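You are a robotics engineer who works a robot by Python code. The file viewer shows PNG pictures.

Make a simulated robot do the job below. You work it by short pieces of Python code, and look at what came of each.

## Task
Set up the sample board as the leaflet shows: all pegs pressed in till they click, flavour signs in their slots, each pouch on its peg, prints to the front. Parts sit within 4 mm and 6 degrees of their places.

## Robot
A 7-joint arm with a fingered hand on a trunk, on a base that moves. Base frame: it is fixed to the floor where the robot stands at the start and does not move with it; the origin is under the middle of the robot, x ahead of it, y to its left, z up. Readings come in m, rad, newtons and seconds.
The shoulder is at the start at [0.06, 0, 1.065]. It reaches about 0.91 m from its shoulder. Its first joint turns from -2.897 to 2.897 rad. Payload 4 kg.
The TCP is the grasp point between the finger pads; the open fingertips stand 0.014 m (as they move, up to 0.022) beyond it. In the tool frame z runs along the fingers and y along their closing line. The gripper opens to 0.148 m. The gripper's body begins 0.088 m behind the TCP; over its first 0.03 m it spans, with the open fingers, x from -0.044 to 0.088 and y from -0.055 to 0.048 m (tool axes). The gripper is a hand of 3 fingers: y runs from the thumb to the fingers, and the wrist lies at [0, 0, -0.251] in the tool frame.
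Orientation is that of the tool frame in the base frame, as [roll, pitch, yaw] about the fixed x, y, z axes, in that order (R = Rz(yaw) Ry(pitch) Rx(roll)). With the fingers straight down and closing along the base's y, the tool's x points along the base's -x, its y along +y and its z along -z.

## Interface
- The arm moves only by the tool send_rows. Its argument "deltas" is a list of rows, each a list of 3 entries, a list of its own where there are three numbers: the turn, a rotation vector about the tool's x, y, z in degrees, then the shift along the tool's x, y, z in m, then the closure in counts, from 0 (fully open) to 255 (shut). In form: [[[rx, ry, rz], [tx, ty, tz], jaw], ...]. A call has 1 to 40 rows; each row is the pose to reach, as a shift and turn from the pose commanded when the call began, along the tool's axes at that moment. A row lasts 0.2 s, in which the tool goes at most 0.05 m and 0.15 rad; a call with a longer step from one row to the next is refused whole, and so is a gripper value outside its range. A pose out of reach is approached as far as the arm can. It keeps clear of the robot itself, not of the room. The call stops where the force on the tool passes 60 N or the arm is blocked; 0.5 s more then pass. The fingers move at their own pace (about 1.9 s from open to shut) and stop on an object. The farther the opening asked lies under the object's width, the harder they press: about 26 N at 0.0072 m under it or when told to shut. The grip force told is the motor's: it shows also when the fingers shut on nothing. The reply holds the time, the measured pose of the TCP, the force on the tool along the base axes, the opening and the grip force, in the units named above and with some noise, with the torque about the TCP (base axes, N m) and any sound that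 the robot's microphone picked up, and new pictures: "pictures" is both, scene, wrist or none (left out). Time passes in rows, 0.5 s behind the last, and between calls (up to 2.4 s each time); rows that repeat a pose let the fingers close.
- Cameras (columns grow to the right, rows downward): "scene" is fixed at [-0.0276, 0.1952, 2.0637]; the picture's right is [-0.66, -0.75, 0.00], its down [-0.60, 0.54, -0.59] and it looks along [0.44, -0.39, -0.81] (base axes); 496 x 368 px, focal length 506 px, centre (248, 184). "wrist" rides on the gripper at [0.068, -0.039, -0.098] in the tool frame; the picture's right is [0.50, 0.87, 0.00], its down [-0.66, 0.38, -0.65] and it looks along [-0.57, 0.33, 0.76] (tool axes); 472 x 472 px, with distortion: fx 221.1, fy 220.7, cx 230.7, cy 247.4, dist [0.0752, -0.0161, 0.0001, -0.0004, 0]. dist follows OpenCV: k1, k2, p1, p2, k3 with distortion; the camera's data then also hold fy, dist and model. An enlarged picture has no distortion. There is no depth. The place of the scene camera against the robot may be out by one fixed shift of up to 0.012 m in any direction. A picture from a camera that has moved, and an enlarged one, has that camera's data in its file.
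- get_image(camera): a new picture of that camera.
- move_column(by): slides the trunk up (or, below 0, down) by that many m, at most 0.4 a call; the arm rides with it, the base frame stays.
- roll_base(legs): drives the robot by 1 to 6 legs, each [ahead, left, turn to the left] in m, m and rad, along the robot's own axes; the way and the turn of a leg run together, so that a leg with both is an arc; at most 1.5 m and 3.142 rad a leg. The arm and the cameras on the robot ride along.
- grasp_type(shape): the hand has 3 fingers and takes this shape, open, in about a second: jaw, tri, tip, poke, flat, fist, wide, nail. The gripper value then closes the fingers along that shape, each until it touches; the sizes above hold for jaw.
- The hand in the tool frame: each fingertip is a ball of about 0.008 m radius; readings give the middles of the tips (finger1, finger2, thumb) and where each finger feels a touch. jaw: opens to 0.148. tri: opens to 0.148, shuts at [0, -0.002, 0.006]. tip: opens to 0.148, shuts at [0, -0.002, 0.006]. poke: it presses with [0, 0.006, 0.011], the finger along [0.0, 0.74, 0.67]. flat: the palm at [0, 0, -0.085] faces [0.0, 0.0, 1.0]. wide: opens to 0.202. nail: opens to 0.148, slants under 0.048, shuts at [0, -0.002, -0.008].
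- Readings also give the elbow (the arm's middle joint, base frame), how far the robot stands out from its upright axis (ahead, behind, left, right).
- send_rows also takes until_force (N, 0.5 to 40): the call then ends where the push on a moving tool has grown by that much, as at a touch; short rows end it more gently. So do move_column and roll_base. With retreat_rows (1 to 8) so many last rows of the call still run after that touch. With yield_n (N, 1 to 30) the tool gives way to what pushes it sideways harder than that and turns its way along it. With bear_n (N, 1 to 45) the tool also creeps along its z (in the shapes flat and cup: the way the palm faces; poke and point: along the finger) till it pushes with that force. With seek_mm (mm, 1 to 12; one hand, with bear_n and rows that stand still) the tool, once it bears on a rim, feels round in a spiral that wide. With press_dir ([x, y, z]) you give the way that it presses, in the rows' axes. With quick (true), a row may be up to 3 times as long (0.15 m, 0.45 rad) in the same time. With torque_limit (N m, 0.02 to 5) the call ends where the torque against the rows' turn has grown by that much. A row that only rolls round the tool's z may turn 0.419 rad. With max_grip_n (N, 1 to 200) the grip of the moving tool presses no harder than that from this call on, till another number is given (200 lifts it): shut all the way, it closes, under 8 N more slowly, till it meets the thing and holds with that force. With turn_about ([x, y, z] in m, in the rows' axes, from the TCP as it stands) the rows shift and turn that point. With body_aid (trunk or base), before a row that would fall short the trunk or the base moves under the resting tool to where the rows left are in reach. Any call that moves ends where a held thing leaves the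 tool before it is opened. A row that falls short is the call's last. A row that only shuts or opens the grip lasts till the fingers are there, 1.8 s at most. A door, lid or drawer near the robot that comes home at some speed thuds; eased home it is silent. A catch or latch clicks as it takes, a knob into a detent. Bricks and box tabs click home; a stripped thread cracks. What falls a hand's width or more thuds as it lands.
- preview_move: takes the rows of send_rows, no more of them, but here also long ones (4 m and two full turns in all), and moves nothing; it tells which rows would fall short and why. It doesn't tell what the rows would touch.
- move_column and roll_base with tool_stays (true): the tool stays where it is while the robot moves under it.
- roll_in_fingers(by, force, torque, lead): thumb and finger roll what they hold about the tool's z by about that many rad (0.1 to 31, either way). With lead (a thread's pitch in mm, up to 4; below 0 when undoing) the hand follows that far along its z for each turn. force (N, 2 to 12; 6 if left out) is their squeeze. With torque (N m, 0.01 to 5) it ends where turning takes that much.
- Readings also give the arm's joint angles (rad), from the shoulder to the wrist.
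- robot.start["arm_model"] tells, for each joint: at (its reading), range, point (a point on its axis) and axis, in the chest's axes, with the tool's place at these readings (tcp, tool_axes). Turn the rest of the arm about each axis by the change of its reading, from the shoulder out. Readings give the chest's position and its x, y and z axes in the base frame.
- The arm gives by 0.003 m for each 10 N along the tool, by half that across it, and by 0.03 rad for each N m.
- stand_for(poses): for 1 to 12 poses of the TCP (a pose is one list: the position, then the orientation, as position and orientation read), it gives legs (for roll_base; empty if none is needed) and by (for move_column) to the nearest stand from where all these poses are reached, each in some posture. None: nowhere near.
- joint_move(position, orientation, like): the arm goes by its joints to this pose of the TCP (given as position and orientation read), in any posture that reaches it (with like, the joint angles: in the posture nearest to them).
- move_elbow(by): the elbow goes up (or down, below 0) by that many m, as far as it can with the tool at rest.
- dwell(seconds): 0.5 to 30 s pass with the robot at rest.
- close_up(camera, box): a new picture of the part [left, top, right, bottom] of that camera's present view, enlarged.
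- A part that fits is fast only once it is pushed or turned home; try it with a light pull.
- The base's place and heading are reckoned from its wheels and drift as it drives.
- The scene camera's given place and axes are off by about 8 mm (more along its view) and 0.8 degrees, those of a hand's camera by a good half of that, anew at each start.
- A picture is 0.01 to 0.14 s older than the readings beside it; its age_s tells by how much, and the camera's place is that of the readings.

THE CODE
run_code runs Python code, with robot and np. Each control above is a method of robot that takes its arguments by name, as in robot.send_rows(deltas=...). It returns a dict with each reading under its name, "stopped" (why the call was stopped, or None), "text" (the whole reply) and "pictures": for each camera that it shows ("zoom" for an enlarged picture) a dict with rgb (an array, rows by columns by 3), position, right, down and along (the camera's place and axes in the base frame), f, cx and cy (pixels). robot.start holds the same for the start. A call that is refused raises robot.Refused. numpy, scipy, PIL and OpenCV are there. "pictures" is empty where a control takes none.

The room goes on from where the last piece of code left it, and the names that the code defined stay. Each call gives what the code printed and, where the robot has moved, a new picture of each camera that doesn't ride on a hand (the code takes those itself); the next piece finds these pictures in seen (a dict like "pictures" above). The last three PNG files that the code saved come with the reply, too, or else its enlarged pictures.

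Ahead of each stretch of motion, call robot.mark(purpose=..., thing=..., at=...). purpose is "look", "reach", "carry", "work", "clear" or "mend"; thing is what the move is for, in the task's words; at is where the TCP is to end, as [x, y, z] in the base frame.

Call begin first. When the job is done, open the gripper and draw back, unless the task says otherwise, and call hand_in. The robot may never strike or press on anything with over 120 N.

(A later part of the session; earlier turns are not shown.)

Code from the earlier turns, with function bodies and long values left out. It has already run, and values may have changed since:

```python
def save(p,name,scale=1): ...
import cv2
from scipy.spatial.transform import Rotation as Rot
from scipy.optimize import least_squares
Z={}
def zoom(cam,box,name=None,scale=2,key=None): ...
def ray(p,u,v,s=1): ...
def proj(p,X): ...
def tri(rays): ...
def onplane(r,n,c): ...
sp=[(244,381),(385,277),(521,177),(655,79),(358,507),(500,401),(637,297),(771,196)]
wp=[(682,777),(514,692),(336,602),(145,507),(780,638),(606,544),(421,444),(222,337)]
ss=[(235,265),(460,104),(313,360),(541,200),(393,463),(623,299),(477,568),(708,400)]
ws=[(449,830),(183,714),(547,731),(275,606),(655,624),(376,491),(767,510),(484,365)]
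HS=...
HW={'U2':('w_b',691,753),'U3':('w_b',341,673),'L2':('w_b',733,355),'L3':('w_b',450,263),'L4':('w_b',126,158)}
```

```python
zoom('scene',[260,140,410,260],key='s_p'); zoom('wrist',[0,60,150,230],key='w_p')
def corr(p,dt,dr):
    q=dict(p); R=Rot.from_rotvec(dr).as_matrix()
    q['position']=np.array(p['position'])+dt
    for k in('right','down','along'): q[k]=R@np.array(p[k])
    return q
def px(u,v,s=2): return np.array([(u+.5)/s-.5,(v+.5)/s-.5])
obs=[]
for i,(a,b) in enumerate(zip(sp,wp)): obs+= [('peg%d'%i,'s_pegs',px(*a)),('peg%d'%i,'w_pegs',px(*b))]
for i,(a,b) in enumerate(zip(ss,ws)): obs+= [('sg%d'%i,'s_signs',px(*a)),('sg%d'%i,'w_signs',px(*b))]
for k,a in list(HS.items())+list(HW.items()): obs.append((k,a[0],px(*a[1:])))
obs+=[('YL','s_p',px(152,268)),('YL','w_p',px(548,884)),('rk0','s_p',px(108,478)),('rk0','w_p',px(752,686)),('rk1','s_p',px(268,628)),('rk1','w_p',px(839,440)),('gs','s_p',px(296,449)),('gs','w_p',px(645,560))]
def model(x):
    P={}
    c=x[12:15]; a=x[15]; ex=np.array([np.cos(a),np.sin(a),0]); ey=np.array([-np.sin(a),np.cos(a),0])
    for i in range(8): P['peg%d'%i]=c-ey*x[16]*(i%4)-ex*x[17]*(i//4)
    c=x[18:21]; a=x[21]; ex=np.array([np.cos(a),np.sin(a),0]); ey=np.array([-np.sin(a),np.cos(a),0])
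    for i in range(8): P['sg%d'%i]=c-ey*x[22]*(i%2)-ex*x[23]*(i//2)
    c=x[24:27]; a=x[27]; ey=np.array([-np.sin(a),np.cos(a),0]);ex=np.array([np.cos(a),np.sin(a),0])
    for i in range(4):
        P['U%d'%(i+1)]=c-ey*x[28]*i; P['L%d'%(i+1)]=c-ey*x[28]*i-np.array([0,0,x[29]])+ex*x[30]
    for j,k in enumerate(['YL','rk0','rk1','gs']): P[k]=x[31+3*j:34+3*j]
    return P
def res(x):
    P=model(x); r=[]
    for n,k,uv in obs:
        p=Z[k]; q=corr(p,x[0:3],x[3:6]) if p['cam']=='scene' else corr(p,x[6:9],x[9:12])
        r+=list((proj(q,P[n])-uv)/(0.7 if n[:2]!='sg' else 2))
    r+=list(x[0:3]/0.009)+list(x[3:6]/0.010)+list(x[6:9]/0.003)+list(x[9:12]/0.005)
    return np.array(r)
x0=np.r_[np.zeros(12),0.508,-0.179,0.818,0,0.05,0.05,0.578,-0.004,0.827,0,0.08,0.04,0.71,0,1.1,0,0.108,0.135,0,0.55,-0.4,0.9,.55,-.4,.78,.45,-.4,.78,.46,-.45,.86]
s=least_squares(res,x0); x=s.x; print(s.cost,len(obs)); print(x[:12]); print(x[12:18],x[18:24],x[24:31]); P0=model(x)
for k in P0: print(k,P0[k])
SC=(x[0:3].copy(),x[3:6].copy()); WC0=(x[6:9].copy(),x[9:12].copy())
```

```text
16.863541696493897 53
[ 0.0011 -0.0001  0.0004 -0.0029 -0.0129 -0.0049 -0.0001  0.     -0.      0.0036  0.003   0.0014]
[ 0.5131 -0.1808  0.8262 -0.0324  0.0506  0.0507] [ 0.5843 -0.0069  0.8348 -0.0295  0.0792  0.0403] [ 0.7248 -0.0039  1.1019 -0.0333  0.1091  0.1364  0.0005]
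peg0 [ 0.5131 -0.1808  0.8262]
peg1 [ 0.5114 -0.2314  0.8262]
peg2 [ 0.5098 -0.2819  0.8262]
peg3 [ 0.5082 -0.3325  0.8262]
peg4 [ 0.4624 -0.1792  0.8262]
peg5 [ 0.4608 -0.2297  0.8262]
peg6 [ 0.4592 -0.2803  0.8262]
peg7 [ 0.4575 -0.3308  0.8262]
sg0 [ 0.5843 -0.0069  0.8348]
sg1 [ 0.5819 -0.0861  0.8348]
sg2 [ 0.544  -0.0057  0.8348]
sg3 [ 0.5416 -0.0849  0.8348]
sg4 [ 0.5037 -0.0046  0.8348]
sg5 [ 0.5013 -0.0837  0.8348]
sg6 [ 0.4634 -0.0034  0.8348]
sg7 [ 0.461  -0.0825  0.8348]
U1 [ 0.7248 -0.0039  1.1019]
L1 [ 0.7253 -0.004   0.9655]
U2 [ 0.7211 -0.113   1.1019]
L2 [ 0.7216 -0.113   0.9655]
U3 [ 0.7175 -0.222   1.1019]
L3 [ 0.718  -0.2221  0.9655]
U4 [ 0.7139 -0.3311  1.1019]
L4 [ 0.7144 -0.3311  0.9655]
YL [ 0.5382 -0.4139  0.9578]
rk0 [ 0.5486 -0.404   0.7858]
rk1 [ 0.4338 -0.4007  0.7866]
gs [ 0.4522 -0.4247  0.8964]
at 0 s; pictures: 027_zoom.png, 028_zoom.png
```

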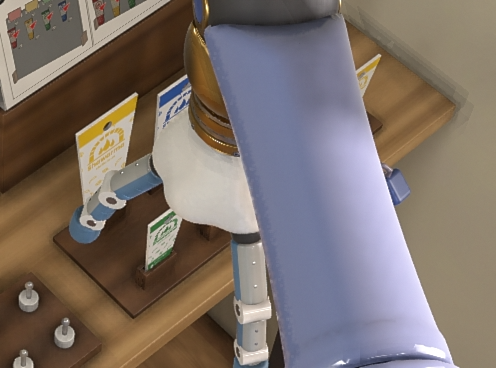

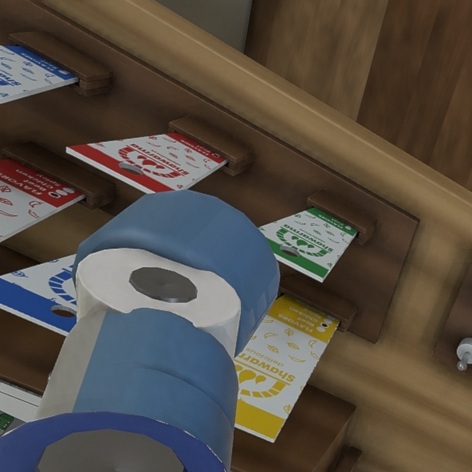

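```python
a=-0.032; EX=np.array([np.cos(a),np.sin(a),0]); EY=np.array([-np.sin(a),np.cos(a),0]); EZ=np.array([0,0,1.])
wq=corr(Z['w_p'],*WC0); sq=corr(Z['s_p'],*SC)
cf=EX@P0['gs']; cb=EX@P0['YL']
for n,uv in dict(gTL=(645,560),gBL=(715,465),gBR=(625,416),gH=(580,501),rTR=(133,297),rBL=(455,322),rBR=(338,268),rH=(263,337),bBL=(157,157),bBR=(38,92)).items(): print(n,onplane(ray(wq,*uv,2),EX,cf))
for n,uv in dict(yTL=(548,884),yBL=(682,642),yBR=(570,589),rBL=(170,392),rBR=(20,320),bH=(128,622)).items(): print(n,onplane(ray(wq,*uv,2),EX,cb))
for n,uv in dict(yTL=(152,268),yTR=(275,190),yH=(215,253),bTL=(315,190)).items(): print('s',n,onplane(ray(sq,*uv,2),EX,cb))
print('ys TR',onplane(ray(sq,761,111,2),EX,cf))
print('table corner',onplane(ray(sq,911,212,2),EZ,0.78), onplane(ray(sq,690,30,2),EZ,0.78))
sb=corr(Z['s_bl'],*SC); cB=EX@P0['U1']
print('board top',onplane(ray(sb,147,402,2),EX,cB), 'back',onplane(ray(sb,120,368,2),EZ,onplane(ray(sb,147,402,2),EX,cB)[2]))
wb=corr(Z['w_bt'],*WC0)
for d in (0.006,0.008,0.01):
  print(d,[onplane(ray(wb,*uv,2),EX,cB-d) for uv in [(155,390),(479,458),(151,404),(120,494),(141,482),(162,485),(462,557),(432,539)]])
sg=corr(Z['s_signs'],*SC)
print('sign bottom vis',onplane(ray(sg,497,635,2),EX,EX@P0['sg6']-0.002), 'rack corners', onplane(ray(sg,497,728,2),EZ,0.785),onplane(ray(sg,803,492,2),EZ,0.785))
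AM=robot.start['arm_model']
def fk(q,chest=np.array([0,0,1.065])):
    T=np.eye(4); pts=[]
    for i in range(7):
        ax=np.array(AM['axis'][i]); ax=ax/np.linalg.norm(ax); p=np.array(AM['point'][i]); pts.append(T[:3,:3]@p+T[:3,3]+chest)
        R=Rot.from_rotvec(ax*(q[i]-AM['at'][i])).as_matrix(); M=np.eye(4); M[:3,:3]=R; M[:3,3]=p-R@p; T=T@M
    return T[:3,:3]@np.array(AM['tcp'])+T[:3,3]+chest, T[:3,:3]@np.array(AM['tool_axes']).T, np.array(pts)
print(fk(np.zeros(7)))
```

```text
gTL [ 0.4522 -0.4248  0.8957]
gBL [ 0.452  -0.4321  0.8134]
gBR [ 0.451  -0.4633  0.8135]
gH [ 0.4514 -0.4501  0.8815]
rTR [ 0.4478 -0.5621  0.8952]
rBL [ 0.4492 -0.5188  0.8128]
rBR [ 0.4482 -0.5508  0.8192]
rH [ 0.4486 -0.5379  0.8817]
bBL [ 0.4464 -0.6057  0.8115]
bBR [ 0.4454 -0.6369  0.8115]
yTL [ 0.5382 -0.4139  0.9577]
yBL [ 0.5376 -0.4321  0.7955]
yBR [ 0.5363 -0.4748  0.7971]
rBL [ 0.5319 -0.6109  0.7975]
rBR [ 0.5305 -0.6549  0.7987]
bH [ 0.5339 -0.5486  0.9226]
s yTL [ 0.5382 -0.414   0.9581]
s yTR [ 0.5358 -0.4898  0.9519]
s yH [ 0.5369 -0.454   0.935 ]
s bTL [ 0.5349 -0.5177  0.929 ]
ys TR [ 0.4421 -0.7398  0.8899]
table corner [ 0.3894 -0.8318  0.78  ] [ 0.549  -0.8435  0.78  ]
board top [0.7266 0.0538 1.1517] back [0.7417 0.0534 1.1517]
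0.006 [array([ 0.7104, -0.2656,  1.1227]), array([ 0.7132, -0.1773,  1.1226]), array([ 0.7104, -0.2654,  1.1261]), array([ 0.7104, -0.2655,  1.1471]), array([ 0.7105, -0.2616,  1.1437]), array([ 0.7107, -0.2565,  1.1435]), array([ 0.7132, -0.1767,  1.1468]), array([ 0.713 , -0.1857,  1.144 ])]
0.008 [array([ 0.7084, -0.2658,  1.1235]), array([ 0.7112, -0.1779,  1.1233]), array([ 0.7084, -0.2656,  1.1268]), array([ 0.7084, -0.2657,  1.1477]), array([ 0.7085, -0.2619,  1.1444]), array([ 0.7087, -0.2568,  1.1441]), array([ 0.7112, -0.1773,  1.1474]), array([ 0.7109, -0.1862,  1.1446])]
0.01 [array([ 0.7064, -0.266 ,  1.1242]), array([ 0.7092, -0.1784,  1.1241]), array([ 0.7064, -0.2658,  1.1275]), array([ 0.7064, -0.2659,  1.1484]), array([ 0.7065, -0.2621,  1.145 ]), array([ 0.7067, -0.257 ,  1.1448]), array([ 0.7092, -0.1778,  1.148 ]), array([ 0.7089, -0.1868,  1.1453])]
sign bottom vis [ 0.4614 -0.0023  0.794 ] rack corners [0.4433 0.0128 0.785 ] [ 0.4396 -0.0959  0.785 ]
(array([0.0601, 0.0001, 1.9759]), array([[-0.0001, -1.    ,  0.0003],
       [ 1.    , -0.0001,  0.0001],
       [-0.0001,  0.0003,  1.    ]]), array([[0.06  , 0.    , 0.9033],
       [0.06  , 0.    , 1.0652],
       [0.06  , 0.    , 1.1661],
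       [0.0965, 0.0001, 1.4018],
       [0.0601, 0.    , 1.5053],
       [0.0601, 0.0001, 1.7252],
       [0.0601, 0.0001, 1.7952]]))
at 0 s; pictures: none, as the robot has not moved
```

```python
z=zoom('scene',[268,175,330,235],'a.png',key='s_f'); zoom('scene',[310,210,370,280],'b.png'); zoom('wrist',[200,290,280,440],'c.png')
R0=Rot.from_euler('xyz',robot.start['orientation']).as_matrix(); p0=np.array(robot.start['position'])
tips=np.array(robot.start['fingertips'])@R0.T+p0
print(proj(corr(z,*SC),tips)*2, z['f']*2/np.linalg.norm(tips-z['position'],axis=1)/1000)
print(proj(robot.start['pictures']['wrist'],tips)*2)
```

```text
[[ 923.2856 1046.0994]
 [ 289.2498  479.9428]
 [1103.2076  338.9391]] [6.2179 5.9591 5.7697]
[[785.6899 318.3682]
 [464.9075 625.7261]
 [154.6215 317.395 ]]
at 0 s; pictures: a.png, b.png, c.png
```

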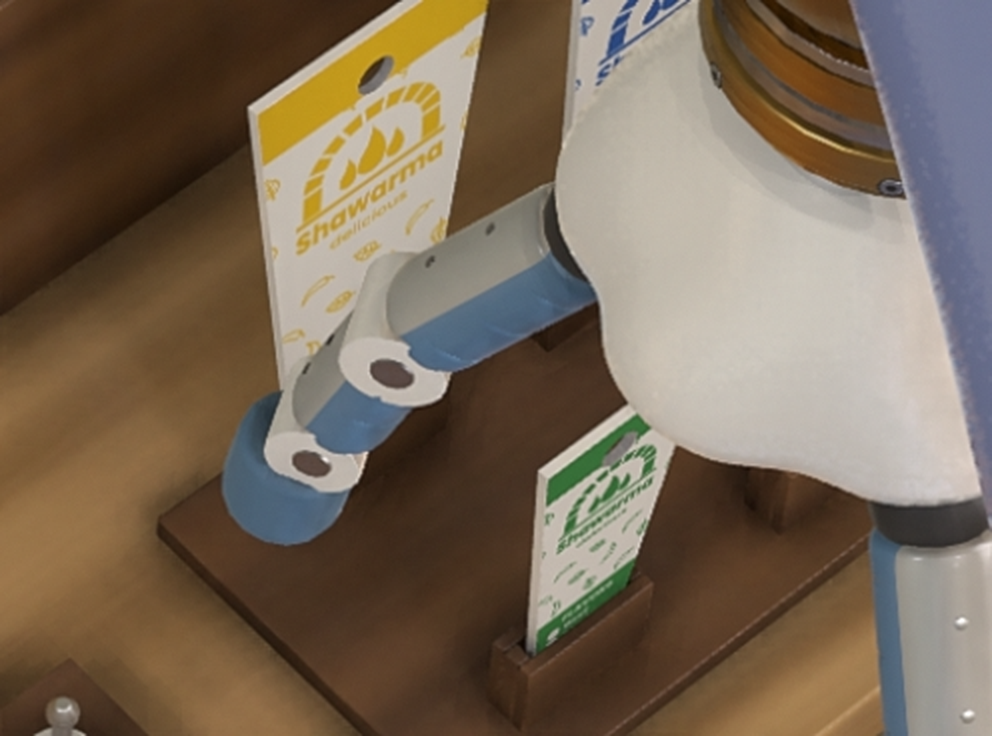

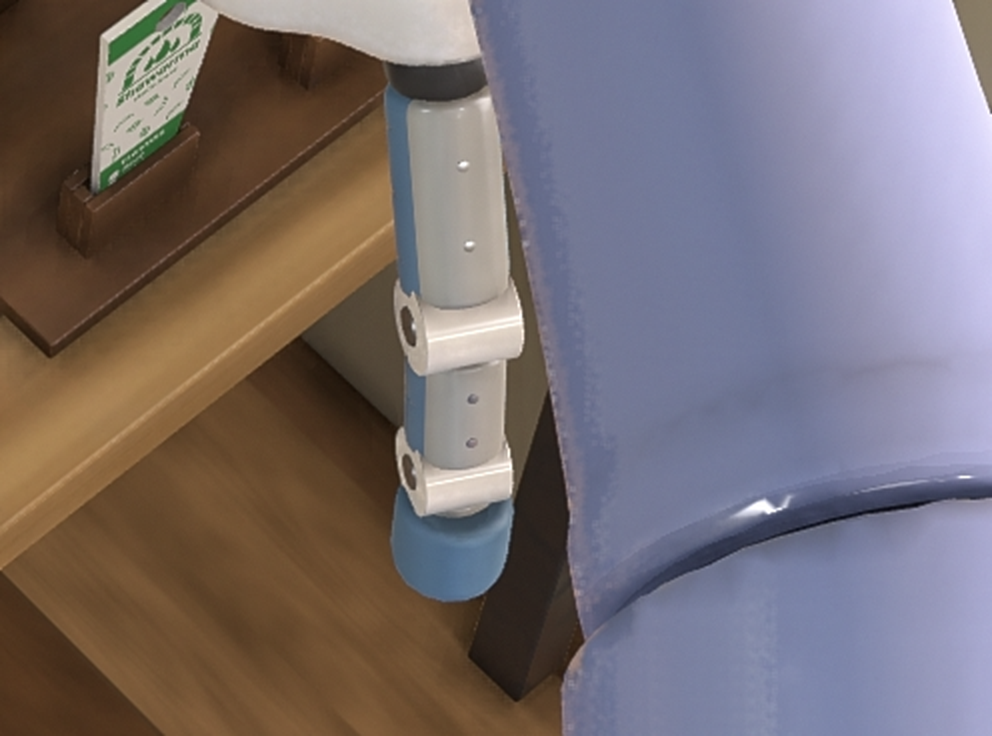

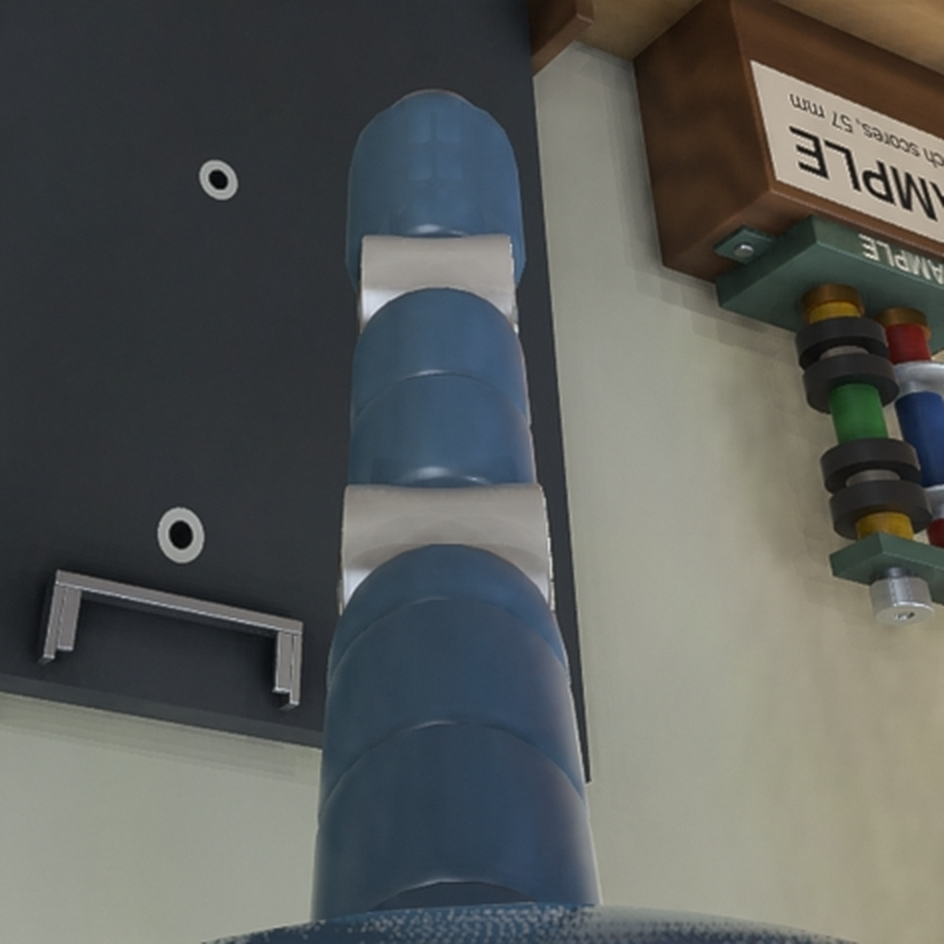

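```python
zoom('wrist',[230,0,472,200],'a.png'); zoom('scene',[230,230,496,368],'b.png')
W0=robot.start['pictures']['wrist']
for zz in (0.0,0.2,0.3,0.4): print(zz,[onplane(ray(W0,*uv,2),EZ,zz) for uv in [(548,180),(590,225),(640,247),(510,72)]])
print('legs',onplane(ray(W0,197,78,2),EZ,0),onplane(ray(W0,678,415,2),EZ,0))
print('edge',onplane(ray(W0,300,250,2),EZ,0.76),onplane(ray(W0,600,430,2),EZ,0.76))
def Rm(x=None,y=None,z=None):
    if x is None: x=np.cross(y,z)
    if y is None: y=np.cross(z,x)
    return np.c_[x,y,z]
RD=Rm(y=EX,z=-EZ); RH=Rm(y=-EZ,z=EX); RHu=Rm(y=EZ,z=EX)
def pose6(p,R): return [float(v) for v in list(p)+list(Rot.from_matrix(R).as_euler('xyz'))]
print(robot.stand_for(poses=[pose6(p,RD) for p in [(0.46,-0.045,0.825),(0.58,-0.045,0.825),(0.72,-0.004,1.21),(0.71,-0.33,1.21)]])['text'])
print(robot.stand_for(poses=[pose6(p,RH) for p in [(0.41,-0.45,0.87),(0.41,-0.71,0.87),(0.535,-0.72,0.92),(0.71,-0.004,1.10),(0.71,-0.33,0.94)]])['text'])
```

```text
0.0 [array([ 0.2368, -0.0708,  0.    ]), array([0.2563, 0.0752, 0.    ]), array([0.231 , 0.2187, 0.    ]), array([ 0.1361, -0.248 ,  0.    ])]
0.2 [array([ 0.2338, -0.1084,  0.2   ]), array([0.2503, 0.0152, 0.2   ]), array([0.2289, 0.1366, 0.2   ]), array([ 0.1486, -0.2583,  0.2   ])]
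0.3 [array([ 0.2323, -0.1272,  0.3   ]), array([ 0.2473, -0.0148,  0.3   ]), array([0.2278, 0.0955, 0.3   ]), array([ 0.1548, -0.2635,  0.3   ])]
0.4 [array([ 0.2307, -0.146 ,  0.4   ]), array([ 0.2443, -0.0449,  0.4   ]), array([0.2267, 0.0545, 0.4   ]), array([ 0.161 , -0.2687,  0.4   ])]
legs [ 0.474  -0.7998  0.    ] [0.5268 0.6868 0.    ]
edge [ 0.4066 -0.4062  0.76  ] [0.4161 0.0257 0.76  ]
legs: None
by: None
legs: [[0.075, -0.225, 0.0]]
by: 0.0
at 0 s; pictures: scene, a.png, b.png
```

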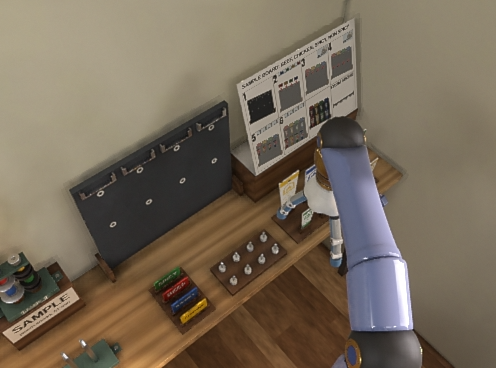

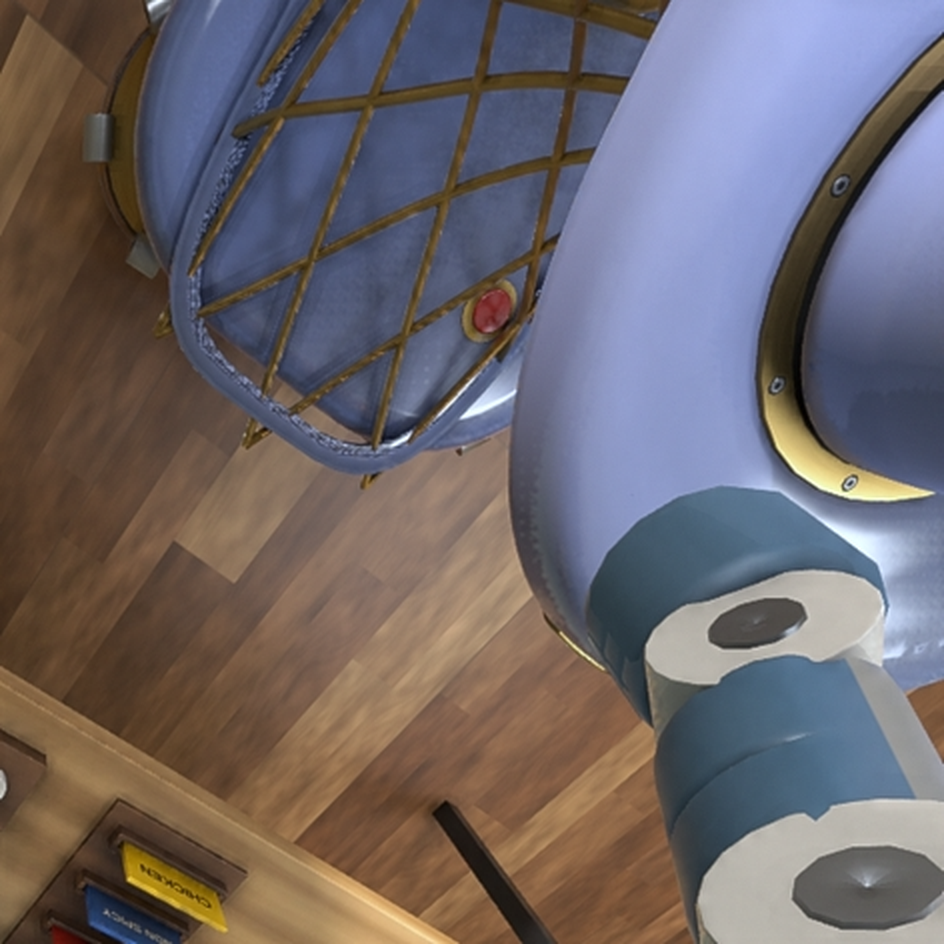

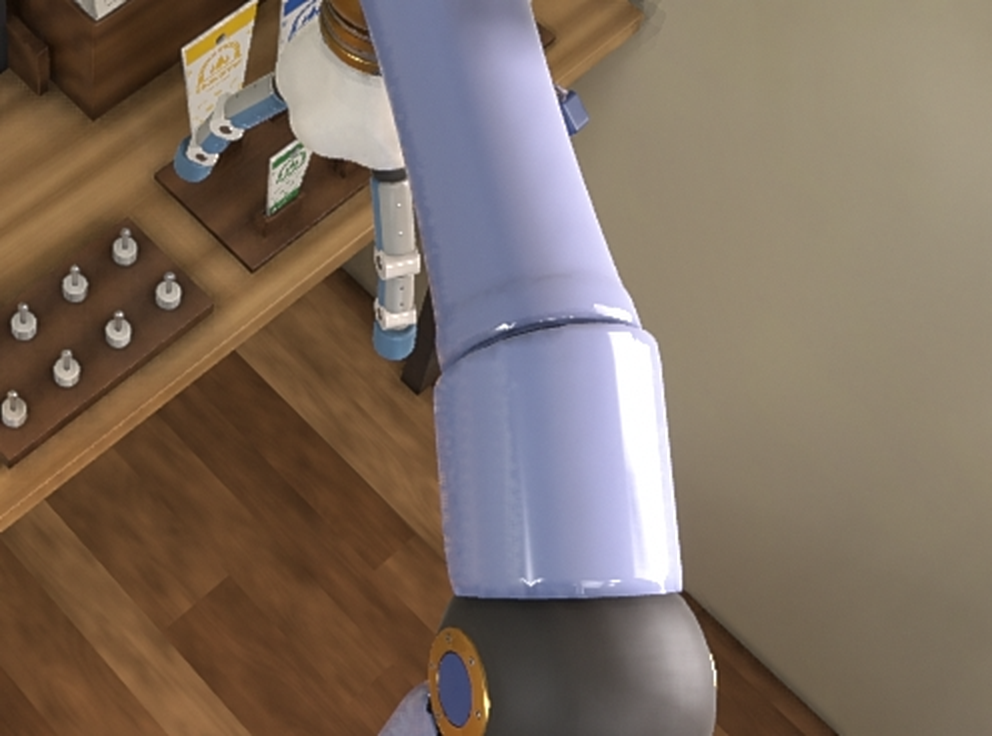

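```python
from scipy.spatial.transform import Slerp
ST={'r':robot.start,'jaw':0}
def cur():
    r=ST['r']; return np.array(r['position'],float),Rot.from_euler('xyz',r['orientation']).as_matrix()
def row(p0,R0,p,R,j): return [[float(v) for v in Rot.from_matrix(R0.T@R).as_rotvec(degrees=True)],[float(v) for v in R0.T@(np.array(p)-p0)],float(j)]
def prev(wps,shift=(0,0,0)):
    p0,R0=cur(); return robot.preview_move(deltas=[row(p0,R0,np.array(p)-np.array(shift),R,ST['jaw']) for p,R in wps])
for p in [(0.46,-0.045,0.825),(0.58,-0.045,0.825),(0.72,-0.004,1.17),(0.72,-0.004,1.21),(0.71,-0.33,1.21)]:
    print(p,robot.stand_for(poses=[pose6(p,RD)])['text'].replace('\n',' '))
for sh in [(0.13,-0.17,0.085),(0.16,-0.17,0.085),(0.19,-0.17,0.085)]:
    r=prev([((0.46,-0.045,0.95),RD),((0.46,-0.045,0.825),RD),((0.5,-0.045,1.0),RD),((0.62,-0.004,1.2),RD),((0.72,-0.004,1.2),RD),((0.71,-0.33,1.2),RD)],sh); print(sh,r['text'])
print(r.keys())
```

```text
(0.46, -0.045, 0.825) legs: [] by: 0.0
(0.58, -0.045, 0.825) legs: [] by: 0.0
(0.72, -0.004, 1.17) legs: [[0.3, 0.15, 0.0]] by: 0.0
(0.72, -0.004, 1.21) legs: [[0.3, 0.15, 0.0]] by: 0.0
(0.71, -0.33, 1.21) legs: [[0.225, -0.3, 0.0]] by: 0.0
(0.13, -0.17, 0.085) every row is in reach
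fingertips at the last pose, as now bent (base frame): [[0.624, -0.091, 1.109], [0.619, -0.232, 1.109], [0.498, -0.158, 1.109]]
(0.16, -0.17, 0.085) every row is in reach
fingertips at the last pose, as now bent (base frame): [[0.594, -0.091, 1.109], [0.589, -0.232, 1.109], [0.468, -0.158, 1.109]]
(0.19, -0.17, 0.085) would fall short: row 1, 2, 3 (row 1: joint 4 at its end (1 is at the shoulder); short by 0.143 m and 0.436 rad; another posture of the arm reaches the last pose; with body_aid the robot looks for a place from which the rows are in reach)
fingertips at the last pose, as now bent (base frame): [[0.564, -0.091, 1.109], [0.559, -0.232, 1.109], [0.438, -0.158, 1.109]]
dict_keys(['stopped', 'text', 'would fall short', 'fingertips at the last pose, as now bent (base frame)', 'pictures'])
at 0 s; pictures: scene
```

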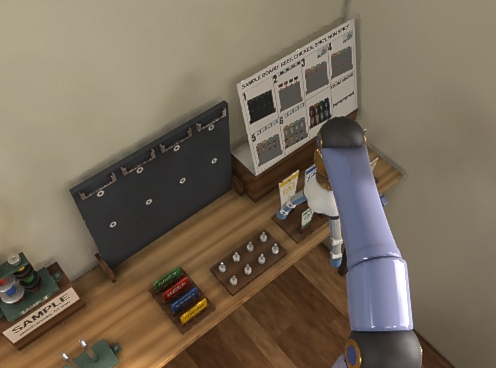

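```python
LOG=[]
def upd(r,show=True):
    ST['r']=r; LOG.append({k:v for k,v in r.items() if k!='pictures'})
    if show: print({k:r.get(k) for k in r if k not in('text','pictures','elbow','trunk travel left (down, up)','stands out','chest axes','shape','robot x, y, heading','chest position')})
    return r
print([onplane(ray(W0,716,250,2),EZ,z) for z in (0.7,0.8,0.9)])
robot.mark(purpose='reach',thing='flavour signs',at=[0.435,-0.445,1.287])
r=upd(robot.move_column(by=0.085))
r=upd(robot.roll_base(legs=[[0.15,-0.17,0.0]])); print(r['text'])
w=robot.get_image(camera='wrist')['pictures']['wrist']; save(w,'a.png',2); Z['w1']=w
```

```text
[array([0.1833, 0.0113, 0.7   ]), array([ 0.189 , -0.0431,  0.8   ]), array([ 0.1946, -0.0975,  0.9   ])]
{'stopped': None, 't': 1.6, 'position': [0.2842, -0.2756, 1.2862], 'orientation': [3.141, 0.0, 3.141], 'ft_force': [0.7, -0.5, 0.2], 'wrist_torque': [0.01, 0.03, -0.02], 'grip_width': 0.1481, 'finger_force': 0.0, 'fingertips': [[0.0714, 0.0412, 0.0062], [-0.0712, 0.0413, 0.0058], [0.0004, -0.0817, 0.0066]], 'joint angles': [-0.798, -0.26, -1.4, 1.532, -0.257, 1.651, -2.187]}
{'stopped': None, 't': 3.7, 'position': [0.4323, -0.4455, 1.2875], 'orientation': [3.141, 0.0, 3.141], 'ft_force': [0.1, 0.2, 0.6], 'wrist_torque': [0.0, 0.01, 0.02], 'grip_width': 0.1481, 'finger_force': 0.1, 'fingertips': [[0.0714, 0.0412, 0.0062], [-0.0712, 0.0413, 0.0058], [0.0004, -0.0817, 0.0066]], 'joint angles': [-0.798, -0.26, -1.4, 1.532, -0.257, 1.653, -2.189]}
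t: 3.7
position: [0.4323, -0.4455, 1.2875]
orientation: [3.141, 0.0, 3.141]
ft_force: [0.1, 0.2, 0.6]
wrist_torque: [0.0, 0.01, 0.02]
grip_width: 0.1481
finger_force: 0.1
shape: jaw
fingertips: [[0.0714, 0.0412, 0.0062], [-0.0712, 0.0413, 0.0058], [0.0004, -0.0817, 0.0066]]
joint angles: [-0.798, -0.26, -1.4, 1.532, -0.257, 1.653, -2.189]
elbow: [0.1792, -0.253, 1.4778]
trunk travel left (down, up): [-0.585, 0.005]
robot x, y, heading: [0.1466, -0.1695, 0.001]
stands out: [0.367, 0.338, 0.323, 0.366]
chest position: [0.1487, -0.1708, 1.1489]
chest axes: [[1.0, 0.0, 0.0001], [0.0, 1.0, -0.0001], [-0.0001, 0.0001, 1.0]]
at 4 s; pictures: scene, a.png
```

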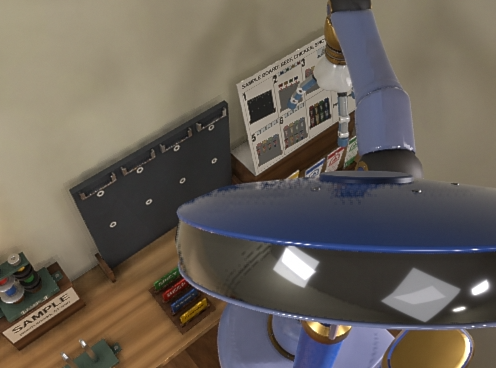

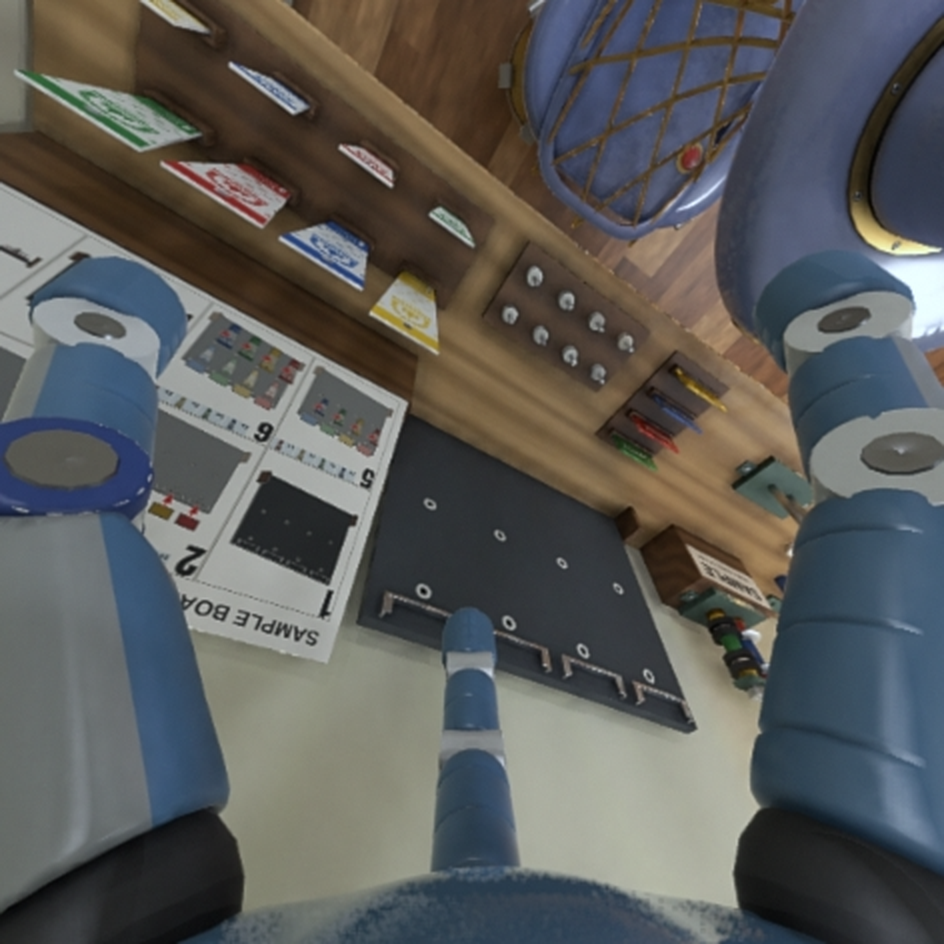

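```python
z=zoom('wrist',[0,0,250,190],'a.png',key='w1_p'); print({a:b for a,b in z.items() if a!='rgb'})
z=zoom('wrist',[180,215,360,375],'b.png',key='w1_b'); print({a:b for a,b in z.items() if a!='rgb'})
z=zoom('wrist',[235,115,375,245],'c.png',key='w1_s'); print({a:b for a,b in z.items() if a!='rgb'})
for i in range(3):
    r=robot.get_image(camera='wrist'); print(r['pictures']['wrist']['position'],r['pictures']['wrist']['along'],r.keys())
```

```text
{'position': array([ 0.3659, -0.4852,  1.3857]), 'right': array([-0.5003,  0.8659,  0.0004]), 'down': array([0.6558, 0.3787, 0.6531]), 'along': array([ 0.5653,  0.3269, -0.7573]), 'f': 441.1, 'cx': 433.5, 'cy': 466.9, 'age_s': 0.042, 'cam': 'wrist'}
{'position': array([ 0.3659, -0.4852,  1.3857]), 'right': array([-0.5003,  0.8659,  0.0004]), 'down': array([0.6558, 0.3787, 0.6531]), 'along': array([ 0.5653,  0.3269, -0.7573]), 'f': 590.2, 'cx': 134.6, 'cy': 112.5, 'age_s': 0.042, 'cam': 'wrist'}
{'position': array([ 0.3659, -0.4852,  1.3857]), 'right': array([-0.5003,  0.8659,  0.0004]), 'down': array([0.6558, 0.3787, 0.6531]), 'along': array([ 0.5653,  0.3269, -0.7573]), 'f': 765.4, 'cx': -14.6, 'cy': 464.2, 'age_s': 0.042, 'cam': 'wrist'}
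[ 0.3659 -0.4852  1.3857] [ 0.5653  0.3269 -0.7573] dict_keys(['stopped', 'text', 'taken', 'pictures'])
[ 0.3659 -0.4852  1.3857] [ 0.5653  0.3269 -0.7573] dict_keys(['stopped', 'text', 'taken', 'pictures'])
[ 0.3659 -0.4852  1.3857] [ 0.5653  0.3269 -0.7573] dict_keys(['stopped', 'text', 'taken', 'pictures'])
at 4 s; pictures: a.png, b.png, c.png
```

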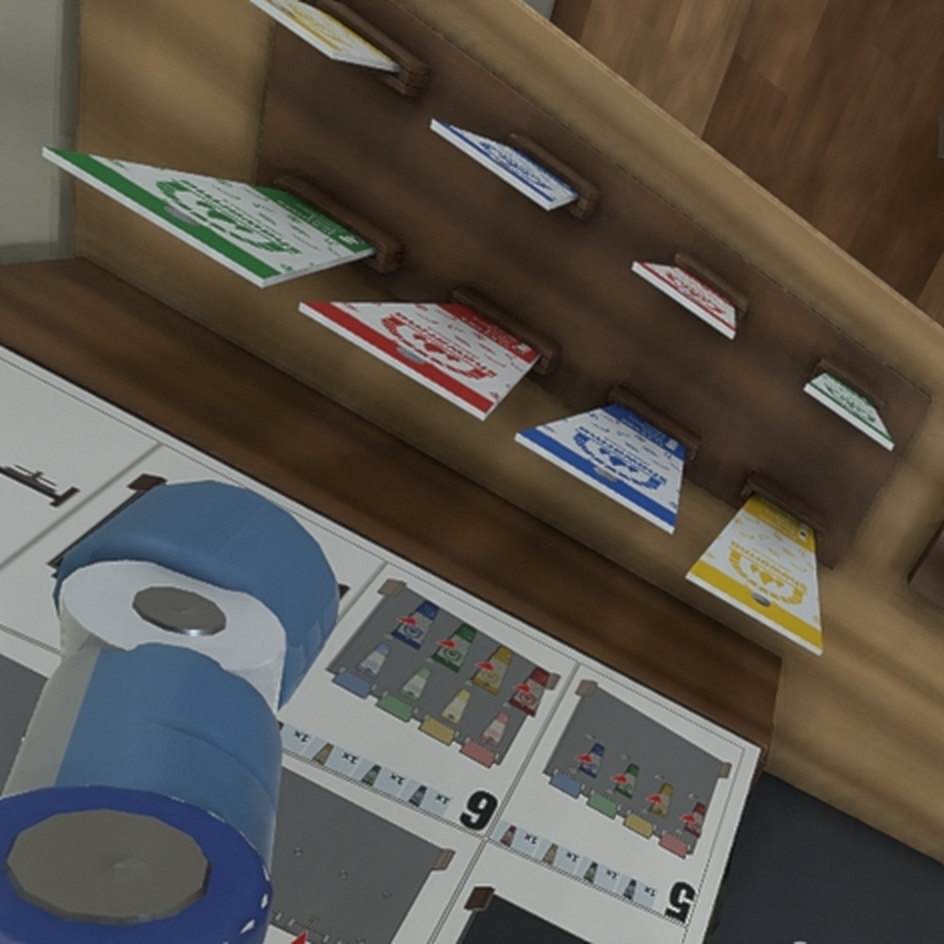

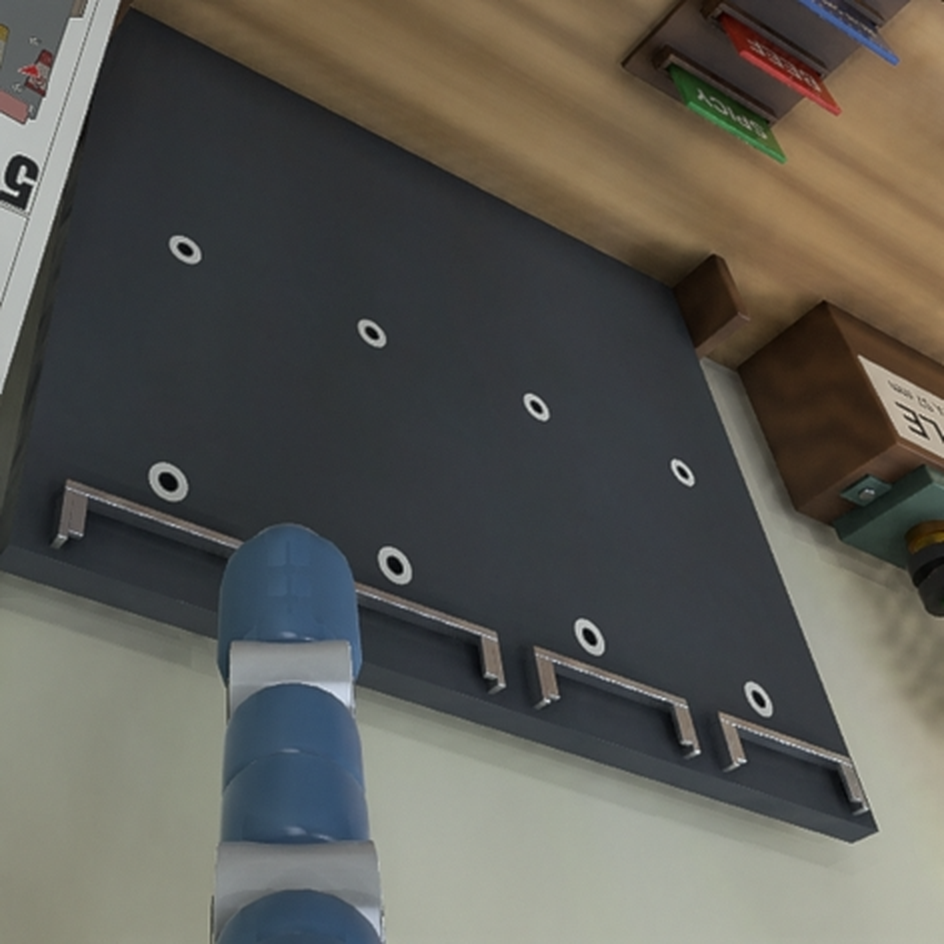

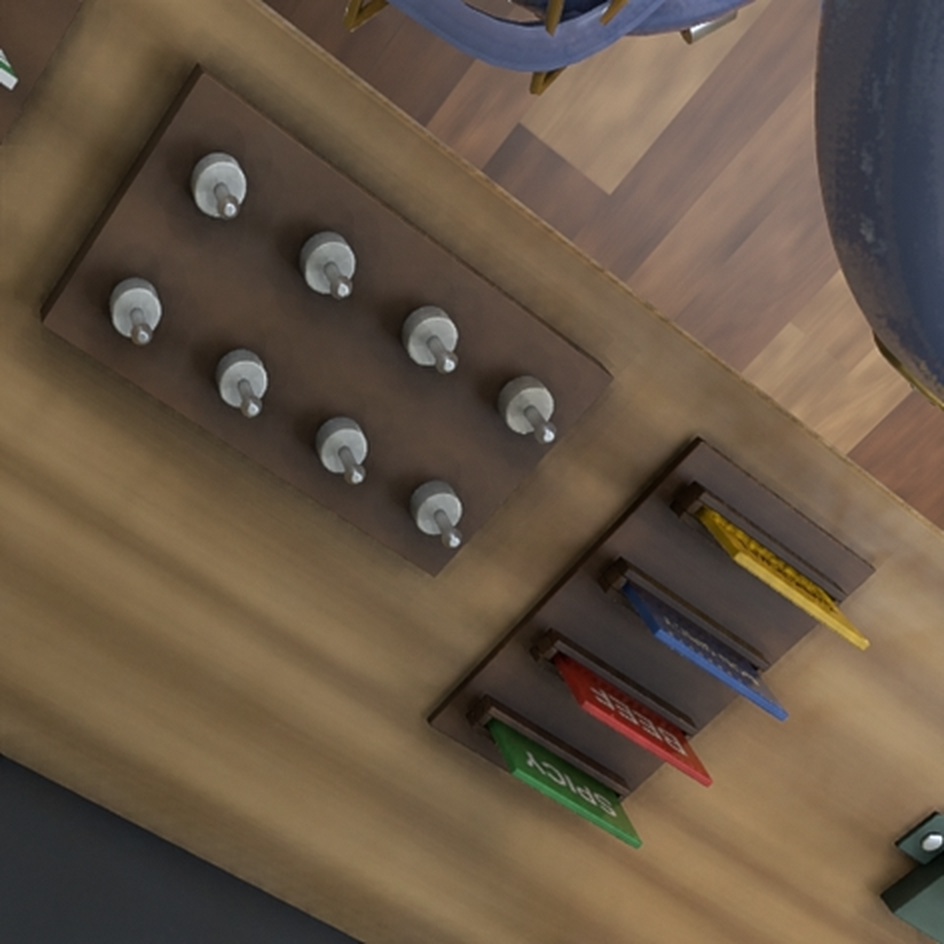

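```python
import time
Rc0=np.array([[0.50,0.87,0.0],[-0.66,0.38,-0.65],[-0.57,0.33,0.76]]).T
w=Z['w1']; Rw=np.c_[w['right'],w['down'],w['along']]
def camR(p):
    M=np.c_[p['right'],p['down'],p['along']]; U,_,V=np.linalg.svd(M); return U@V
def ring(z,uv,rad):
    g=cv2.cvtColor(np.asarray(z['rgb']).astype(np.uint8),cv2.COLOR_RGB2GRAY); s=3
    g=cv2.resize(cv2.GaussianBlur(g,(0,0),0.7),None,fx=s,fy=s,interpolation=cv2.INTER_CUBIC)
    u,v=(np.array(uv)*s).astype(int); R=int(rad*s*2.2)
    x0,y0=max(u-R,0),max(v-R,0); sub=g[y0:v+R,x0:u+R]
    if sub.size==0: return None
    bg=np.median(sub); hi=np.percentile(sub,98.5)
    cs,h=cv2.findContours((sub>(bg+hi)/2).astype(np.uint8),cv2.RETR_CCOMP,cv2.CHAIN_APPROX_NONE)
    best=None
    for i,c in enumerate(cs):
        if h[0][i][3]!=-1 or h[0][i][2]==-1 or len(c)<30: continue
        e=cv2.fitEllipse(c); A=cv2.contourArea(c); fill=A/(np.pi*e[1][0]*e[1][1]/4+1e-9)
        if abs(fill-1)>0.025 or not(0.65<max(e[1])/2/s/rad<1.4): continue
        pts=c[:,0,:]-np.array(e[0]); th=np.radians(e[2]); q=pts@np.array([[np.cos(th),-np.sin(th)],[np.sin(th),np.cos(th)]])/(np.array(e[1])/2)
        if np.std(np.linalg.norm(q,axis=1))>0.025: continue
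        if best is None or A>best[0]: best=(A,e)
    if best is None: return None
    e=best[1]; return np.array([(e[0][0]+x0+.5)/s,(e[0][1]+y0+.5)/s]),max(e[1])/s
VIEWS=[]  # dict(cam,stance,pos,R,obs={name:(x,y,sigma)})
def newview(stance,cam='wrist',name=None):
    w=robot.get_image(camera=cam)['pictures'][cam]
    v=dict(cam=cam,stance=stance,pos=np.array(w['position']),R=camR(w),obs={},pic=w,tool=cur()); VIEWS.append(v)
    if name: save(w,name,2)
    return v
def addobs(v,n,z,u,vv,s=2,sig=None):
    v['obs'][n]=((u/s-z['cx'])/z['f'],(vv/s-z['cy'])/z['f'],(sig or 1.5)/s/z['f'])
def zat(v,X,half=40,name=None,key=None,scale=2):
    u=proj(v['pic'],X); H,W=v['pic']['rgb'].shape[:2]
    c=np.clip(u,[half,half],[W-half,H-half])
    return zoom(v['cam'],[c[0]-half,c[1]-half,c[0]+half,c[1]+half],name,scale,key)
def holes(v,P,names=None):
    out=[]
    for n in names or ['U1','U2','U3','U4','L1','L2','L3','L4']:
        X=P[n]; d=(X-v['pos'])@v['R']
        if d[2]<0.03: continue
        u=proj(v['pic'],X); H,W=v['pic']['rgb'].shape[:2]
        if not(8<u[0]<W-8 and 8<u[1]<H-8) or np.hypot(*d[:2])/d[2]>1.5: continue
        z=zat(v,X); rad=0.008*z['f']/d[2]*1.05
        rr=ring(z,proj(z,X),rad)
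        if rr is None: continue
        addobs(v,n,z,*rr[0],s=1,sig=0.5); out.append((n,np.round(rr[0]-proj(z,X),1),round(rr[1]/z['f']*d[2]*1000,1)))
    return out
t=time.time(); v1=newview(1); print(holes(v1,P0),time.time()-t)
for i,uv in enumerate([(452,537),(354,474),(251,407),(141,335),(545,432),(446,362),(341,288),(228,208)]): addobs(v1,'peg%d'%i,Z['w1_s'],*uv)
vs=newview(0,'scene'); Ps={k:P0[k] for k in P0}; vs['pic']=corr(vs['pic'],*SC)
print([ (n,proj(vs['pic'],P0[n])) for n in ['U1','L4']])
```

```text
[('U1', array([ 3.4, -2.8]), np.float64(19.5)), ('U2', array([ 3.6, -2.3]), np.float64(18.6)), ('U3', array([ 3.7, -2.1]), np.float64(17.8)), ('U4', array([ 3.5, -1.8]), np.float64(17.2)), ('L1', array([ 1.9, -2.2]), np.float64(18.2)), ('L2', array([ 2.1, -1.9]), np.float64(17.6)), ('L3', array([ 2.2, -1.7]), np.float64(17.2)), ('L4', array([ 2. , -1.6]), np.float64(17.1))] 7.820902585983276
[('U1', array([100.3968, 193.507 ])), ('L4', array([214.1896, 160.6404]))]
at 4 s; pictures: 062_zoom.png, 063_zoom.png, 064_zoom.png
```

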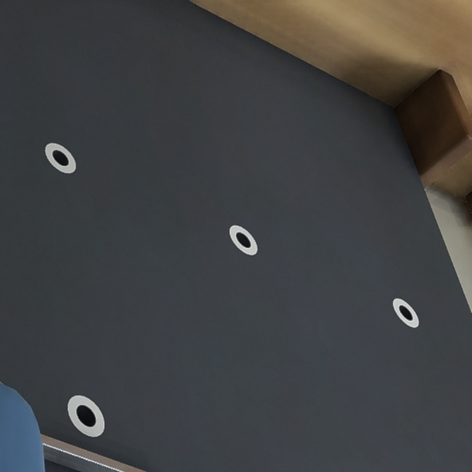

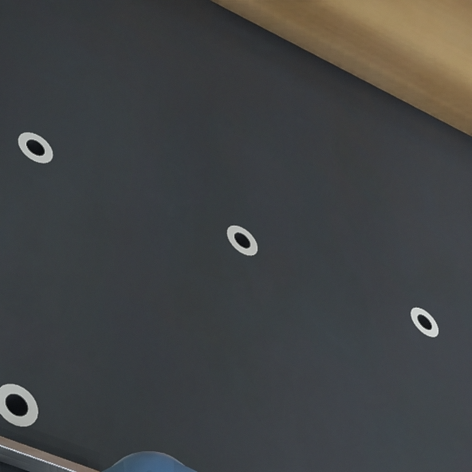

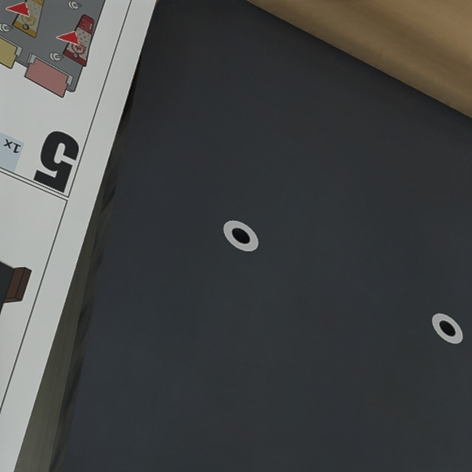

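```python
CMD={'p':np.array([0.4328,-0.4455,1.2873]),'R':Rot.from_euler('z',0.0).as_matrix()@np.diag([-1.,1,-1]),'j':0.0}
def J(w): return float(np.clip(255*(1-w/0.148),0,255))
def plan(wps,v=0.22,w=0.65,blend=0.04,minrows=1,ease=True,jaw=None,jr=(0,1)):
    P=[CMD['p']]+[np.array(a[0],float) for a in wps]; Rs=[CMD['R']]+[a[1] for a in wps]
    n=len(P)-1; L=[max(np.linalg.norm(P[i+1]-P[i]),1e-6) for i in range(n)]
    sl=Slerp(np.arange(n+1),Rot.from_matrix(np.array(Rs)))
    def lin(s):
        i=min(int(s),n-1); return P[i]+(s-i)*(P[i+1]-P[i])
    S=np.linspace(0,n,200*n+1); X=np.array([lin(s) for s in S]); RR=sl(S)
    for i in range(1,n):
        b=min(blend,L[i-1]*0.5,L[i]*0.5); s0=i-b/L[i-1]; s1=i+b/L[i]; A,B=lin(s0),lin(s1)
        for k,s in enumerate(S):
            if s0<s<s1:
                t=0.5*(s-s0)/(i-s0) if s<i else 0.5+0.5*(s-i)/(s1-i)
                X[k]=(1-t)**2*A+2*t*(1-t)*P[i]+t*t*B
    dt=np.maximum(np.linalg.norm(np.diff(X,axis=0),axis=1)/v,(RR[:-1].inv()*RR[1:]).magnitude()/w)+1e-9
    T=np.r_[0,np.cumsum(dt)]; N=max(int(np.ceil(T[-1]/0.2))+(2 if ease else 0),minrows)
    wt=np.ones(N)
    if ease and N>=4: wt[[0,-1]]=0.35; wt[[1,-2]]=0.75
    ts=np.cumsum(wt)/wt.sum()*T[-1]; out=[]
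    j1=CMD['j'] if jaw is None else jaw
    for k,t in enumerate(ts):
        s=min(np.interp(t,T,S),n); p=np.array([np.interp(t,T,X[:,c]) for c in range(3)])
        f=np.clip(((k+1)/N-jr[0])/max(jr[1]-jr[0],1e-6),0,1)
        out.append((p,sl(s).as_matrix(),CMD['j']+(j1-CMD['j'])*f))
    return out
def brief(r):
    p=np.array(r['position']); R=Rot.from_euler('xyz',r['orientation']).as_matrix()
    s='t%.1f p%s dp%s dR%s F%s T%s w%.4f ff%.1f q%s'%(r['t'],p,np.round((p-CMD['p'])*1000,1),np.round(Rot.from_matrix(R@CMD['R'].T).as_rotvec()*1000,0),r['ft_force'],r['wrist_torque'],r['grip_width'],r['finger_force'],np.round(r['joint angles'],2))
    known={'stopped','text','pictures','t','position','orientation','ft_force','wrist_torque','grip_width','finger_force','shape','fingertips','joint angles','elbow','trunk travel left (down, up)','robot x, y, heading','stands out','chest position','chest axes'}
    print(s,{k:r[k] for k in r if k not in known},('STOP: '+str(r['stopped'])) if r['stopped'] else '')
def send(pl,**kw):
    rows=[row(CMD['p'],CMD['R'],p,R,j) for p,R,j in pl]
    r=robot.send_rows(deltas=rows,**kw); upd(r,False)
    CMD['p'],CMD['R'],CMD['j']=pl[-1][0].copy(),pl[-1][1].copy(),pl[-1][2]; ST['jaw']=CMD['j']
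    brief(r)
    if r['stopped'] or 'bear_n' in kw or 'yield_n' in kw or 'would fall short' in r or 'fell short' in r['text']:
        CMD['p']=cur()[0]
        if np.linalg.norm(Rot.from_matrix(cur()[1]@CMD['R'].T).as_rotvec())>0.02: CMD['R']=cur()[1]
    return r
def check(pl):
    r=robot.preview_move(deltas=[row(CMD['p'],CMD['R'],p,R,j) for p,R,j in pl][-40:]); 
    ok='every row is in reach' in r['text']
    if not ok: print(r['text'])
    return ok
def go(wps,kw={},**k):
    pl=plan(wps,**k); assert len(pl)<=40,len(pl)
    assert check(pl)
    return send(pl,**kw)
def Rz(a): return Rot.from_euler('z',a).as_matrix()
robot.mark(purpose='reach',thing='chicken sign',at=[0.465,-0.043,0.823])
r=go([((0.52,-0.19,1.10),Rz(0.5)@RD)],jaw=J(0.10))
v2=newview(1,name='a.png'); print(holes(v2,P0)); print(r['fingertips'])
```

```text
t6.4 p[ 0.5185 -0.1913  1.1003] dp[-1.5 -1.3  0.3] dR[-2. -2.  2.] F[-0.5, -0.4, -0.2] T[0.01, -0.01, 0.01] w0.0994 ff0.1 q[-0.51 -0.07 -0.56  2.18 -0.05  1.02 -0.48] {"joints allow a turn about the tool's z of": [3.491, -2.443]} 
[('U3', array([1.3, 7.3]), np.float64(18.8)), ('L2', array([-5.9,  4.5]), np.float64(19.4)), ('L3', array([-3.2,  6. ]), np.float64(17.2))]
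[[0.0501, 0.0296, 0.0064], [-0.0493, 0.0289, 0.0059], [0.0001, -0.0587, 0.0055]]
at 6 s; pictures: scene, a.png
```

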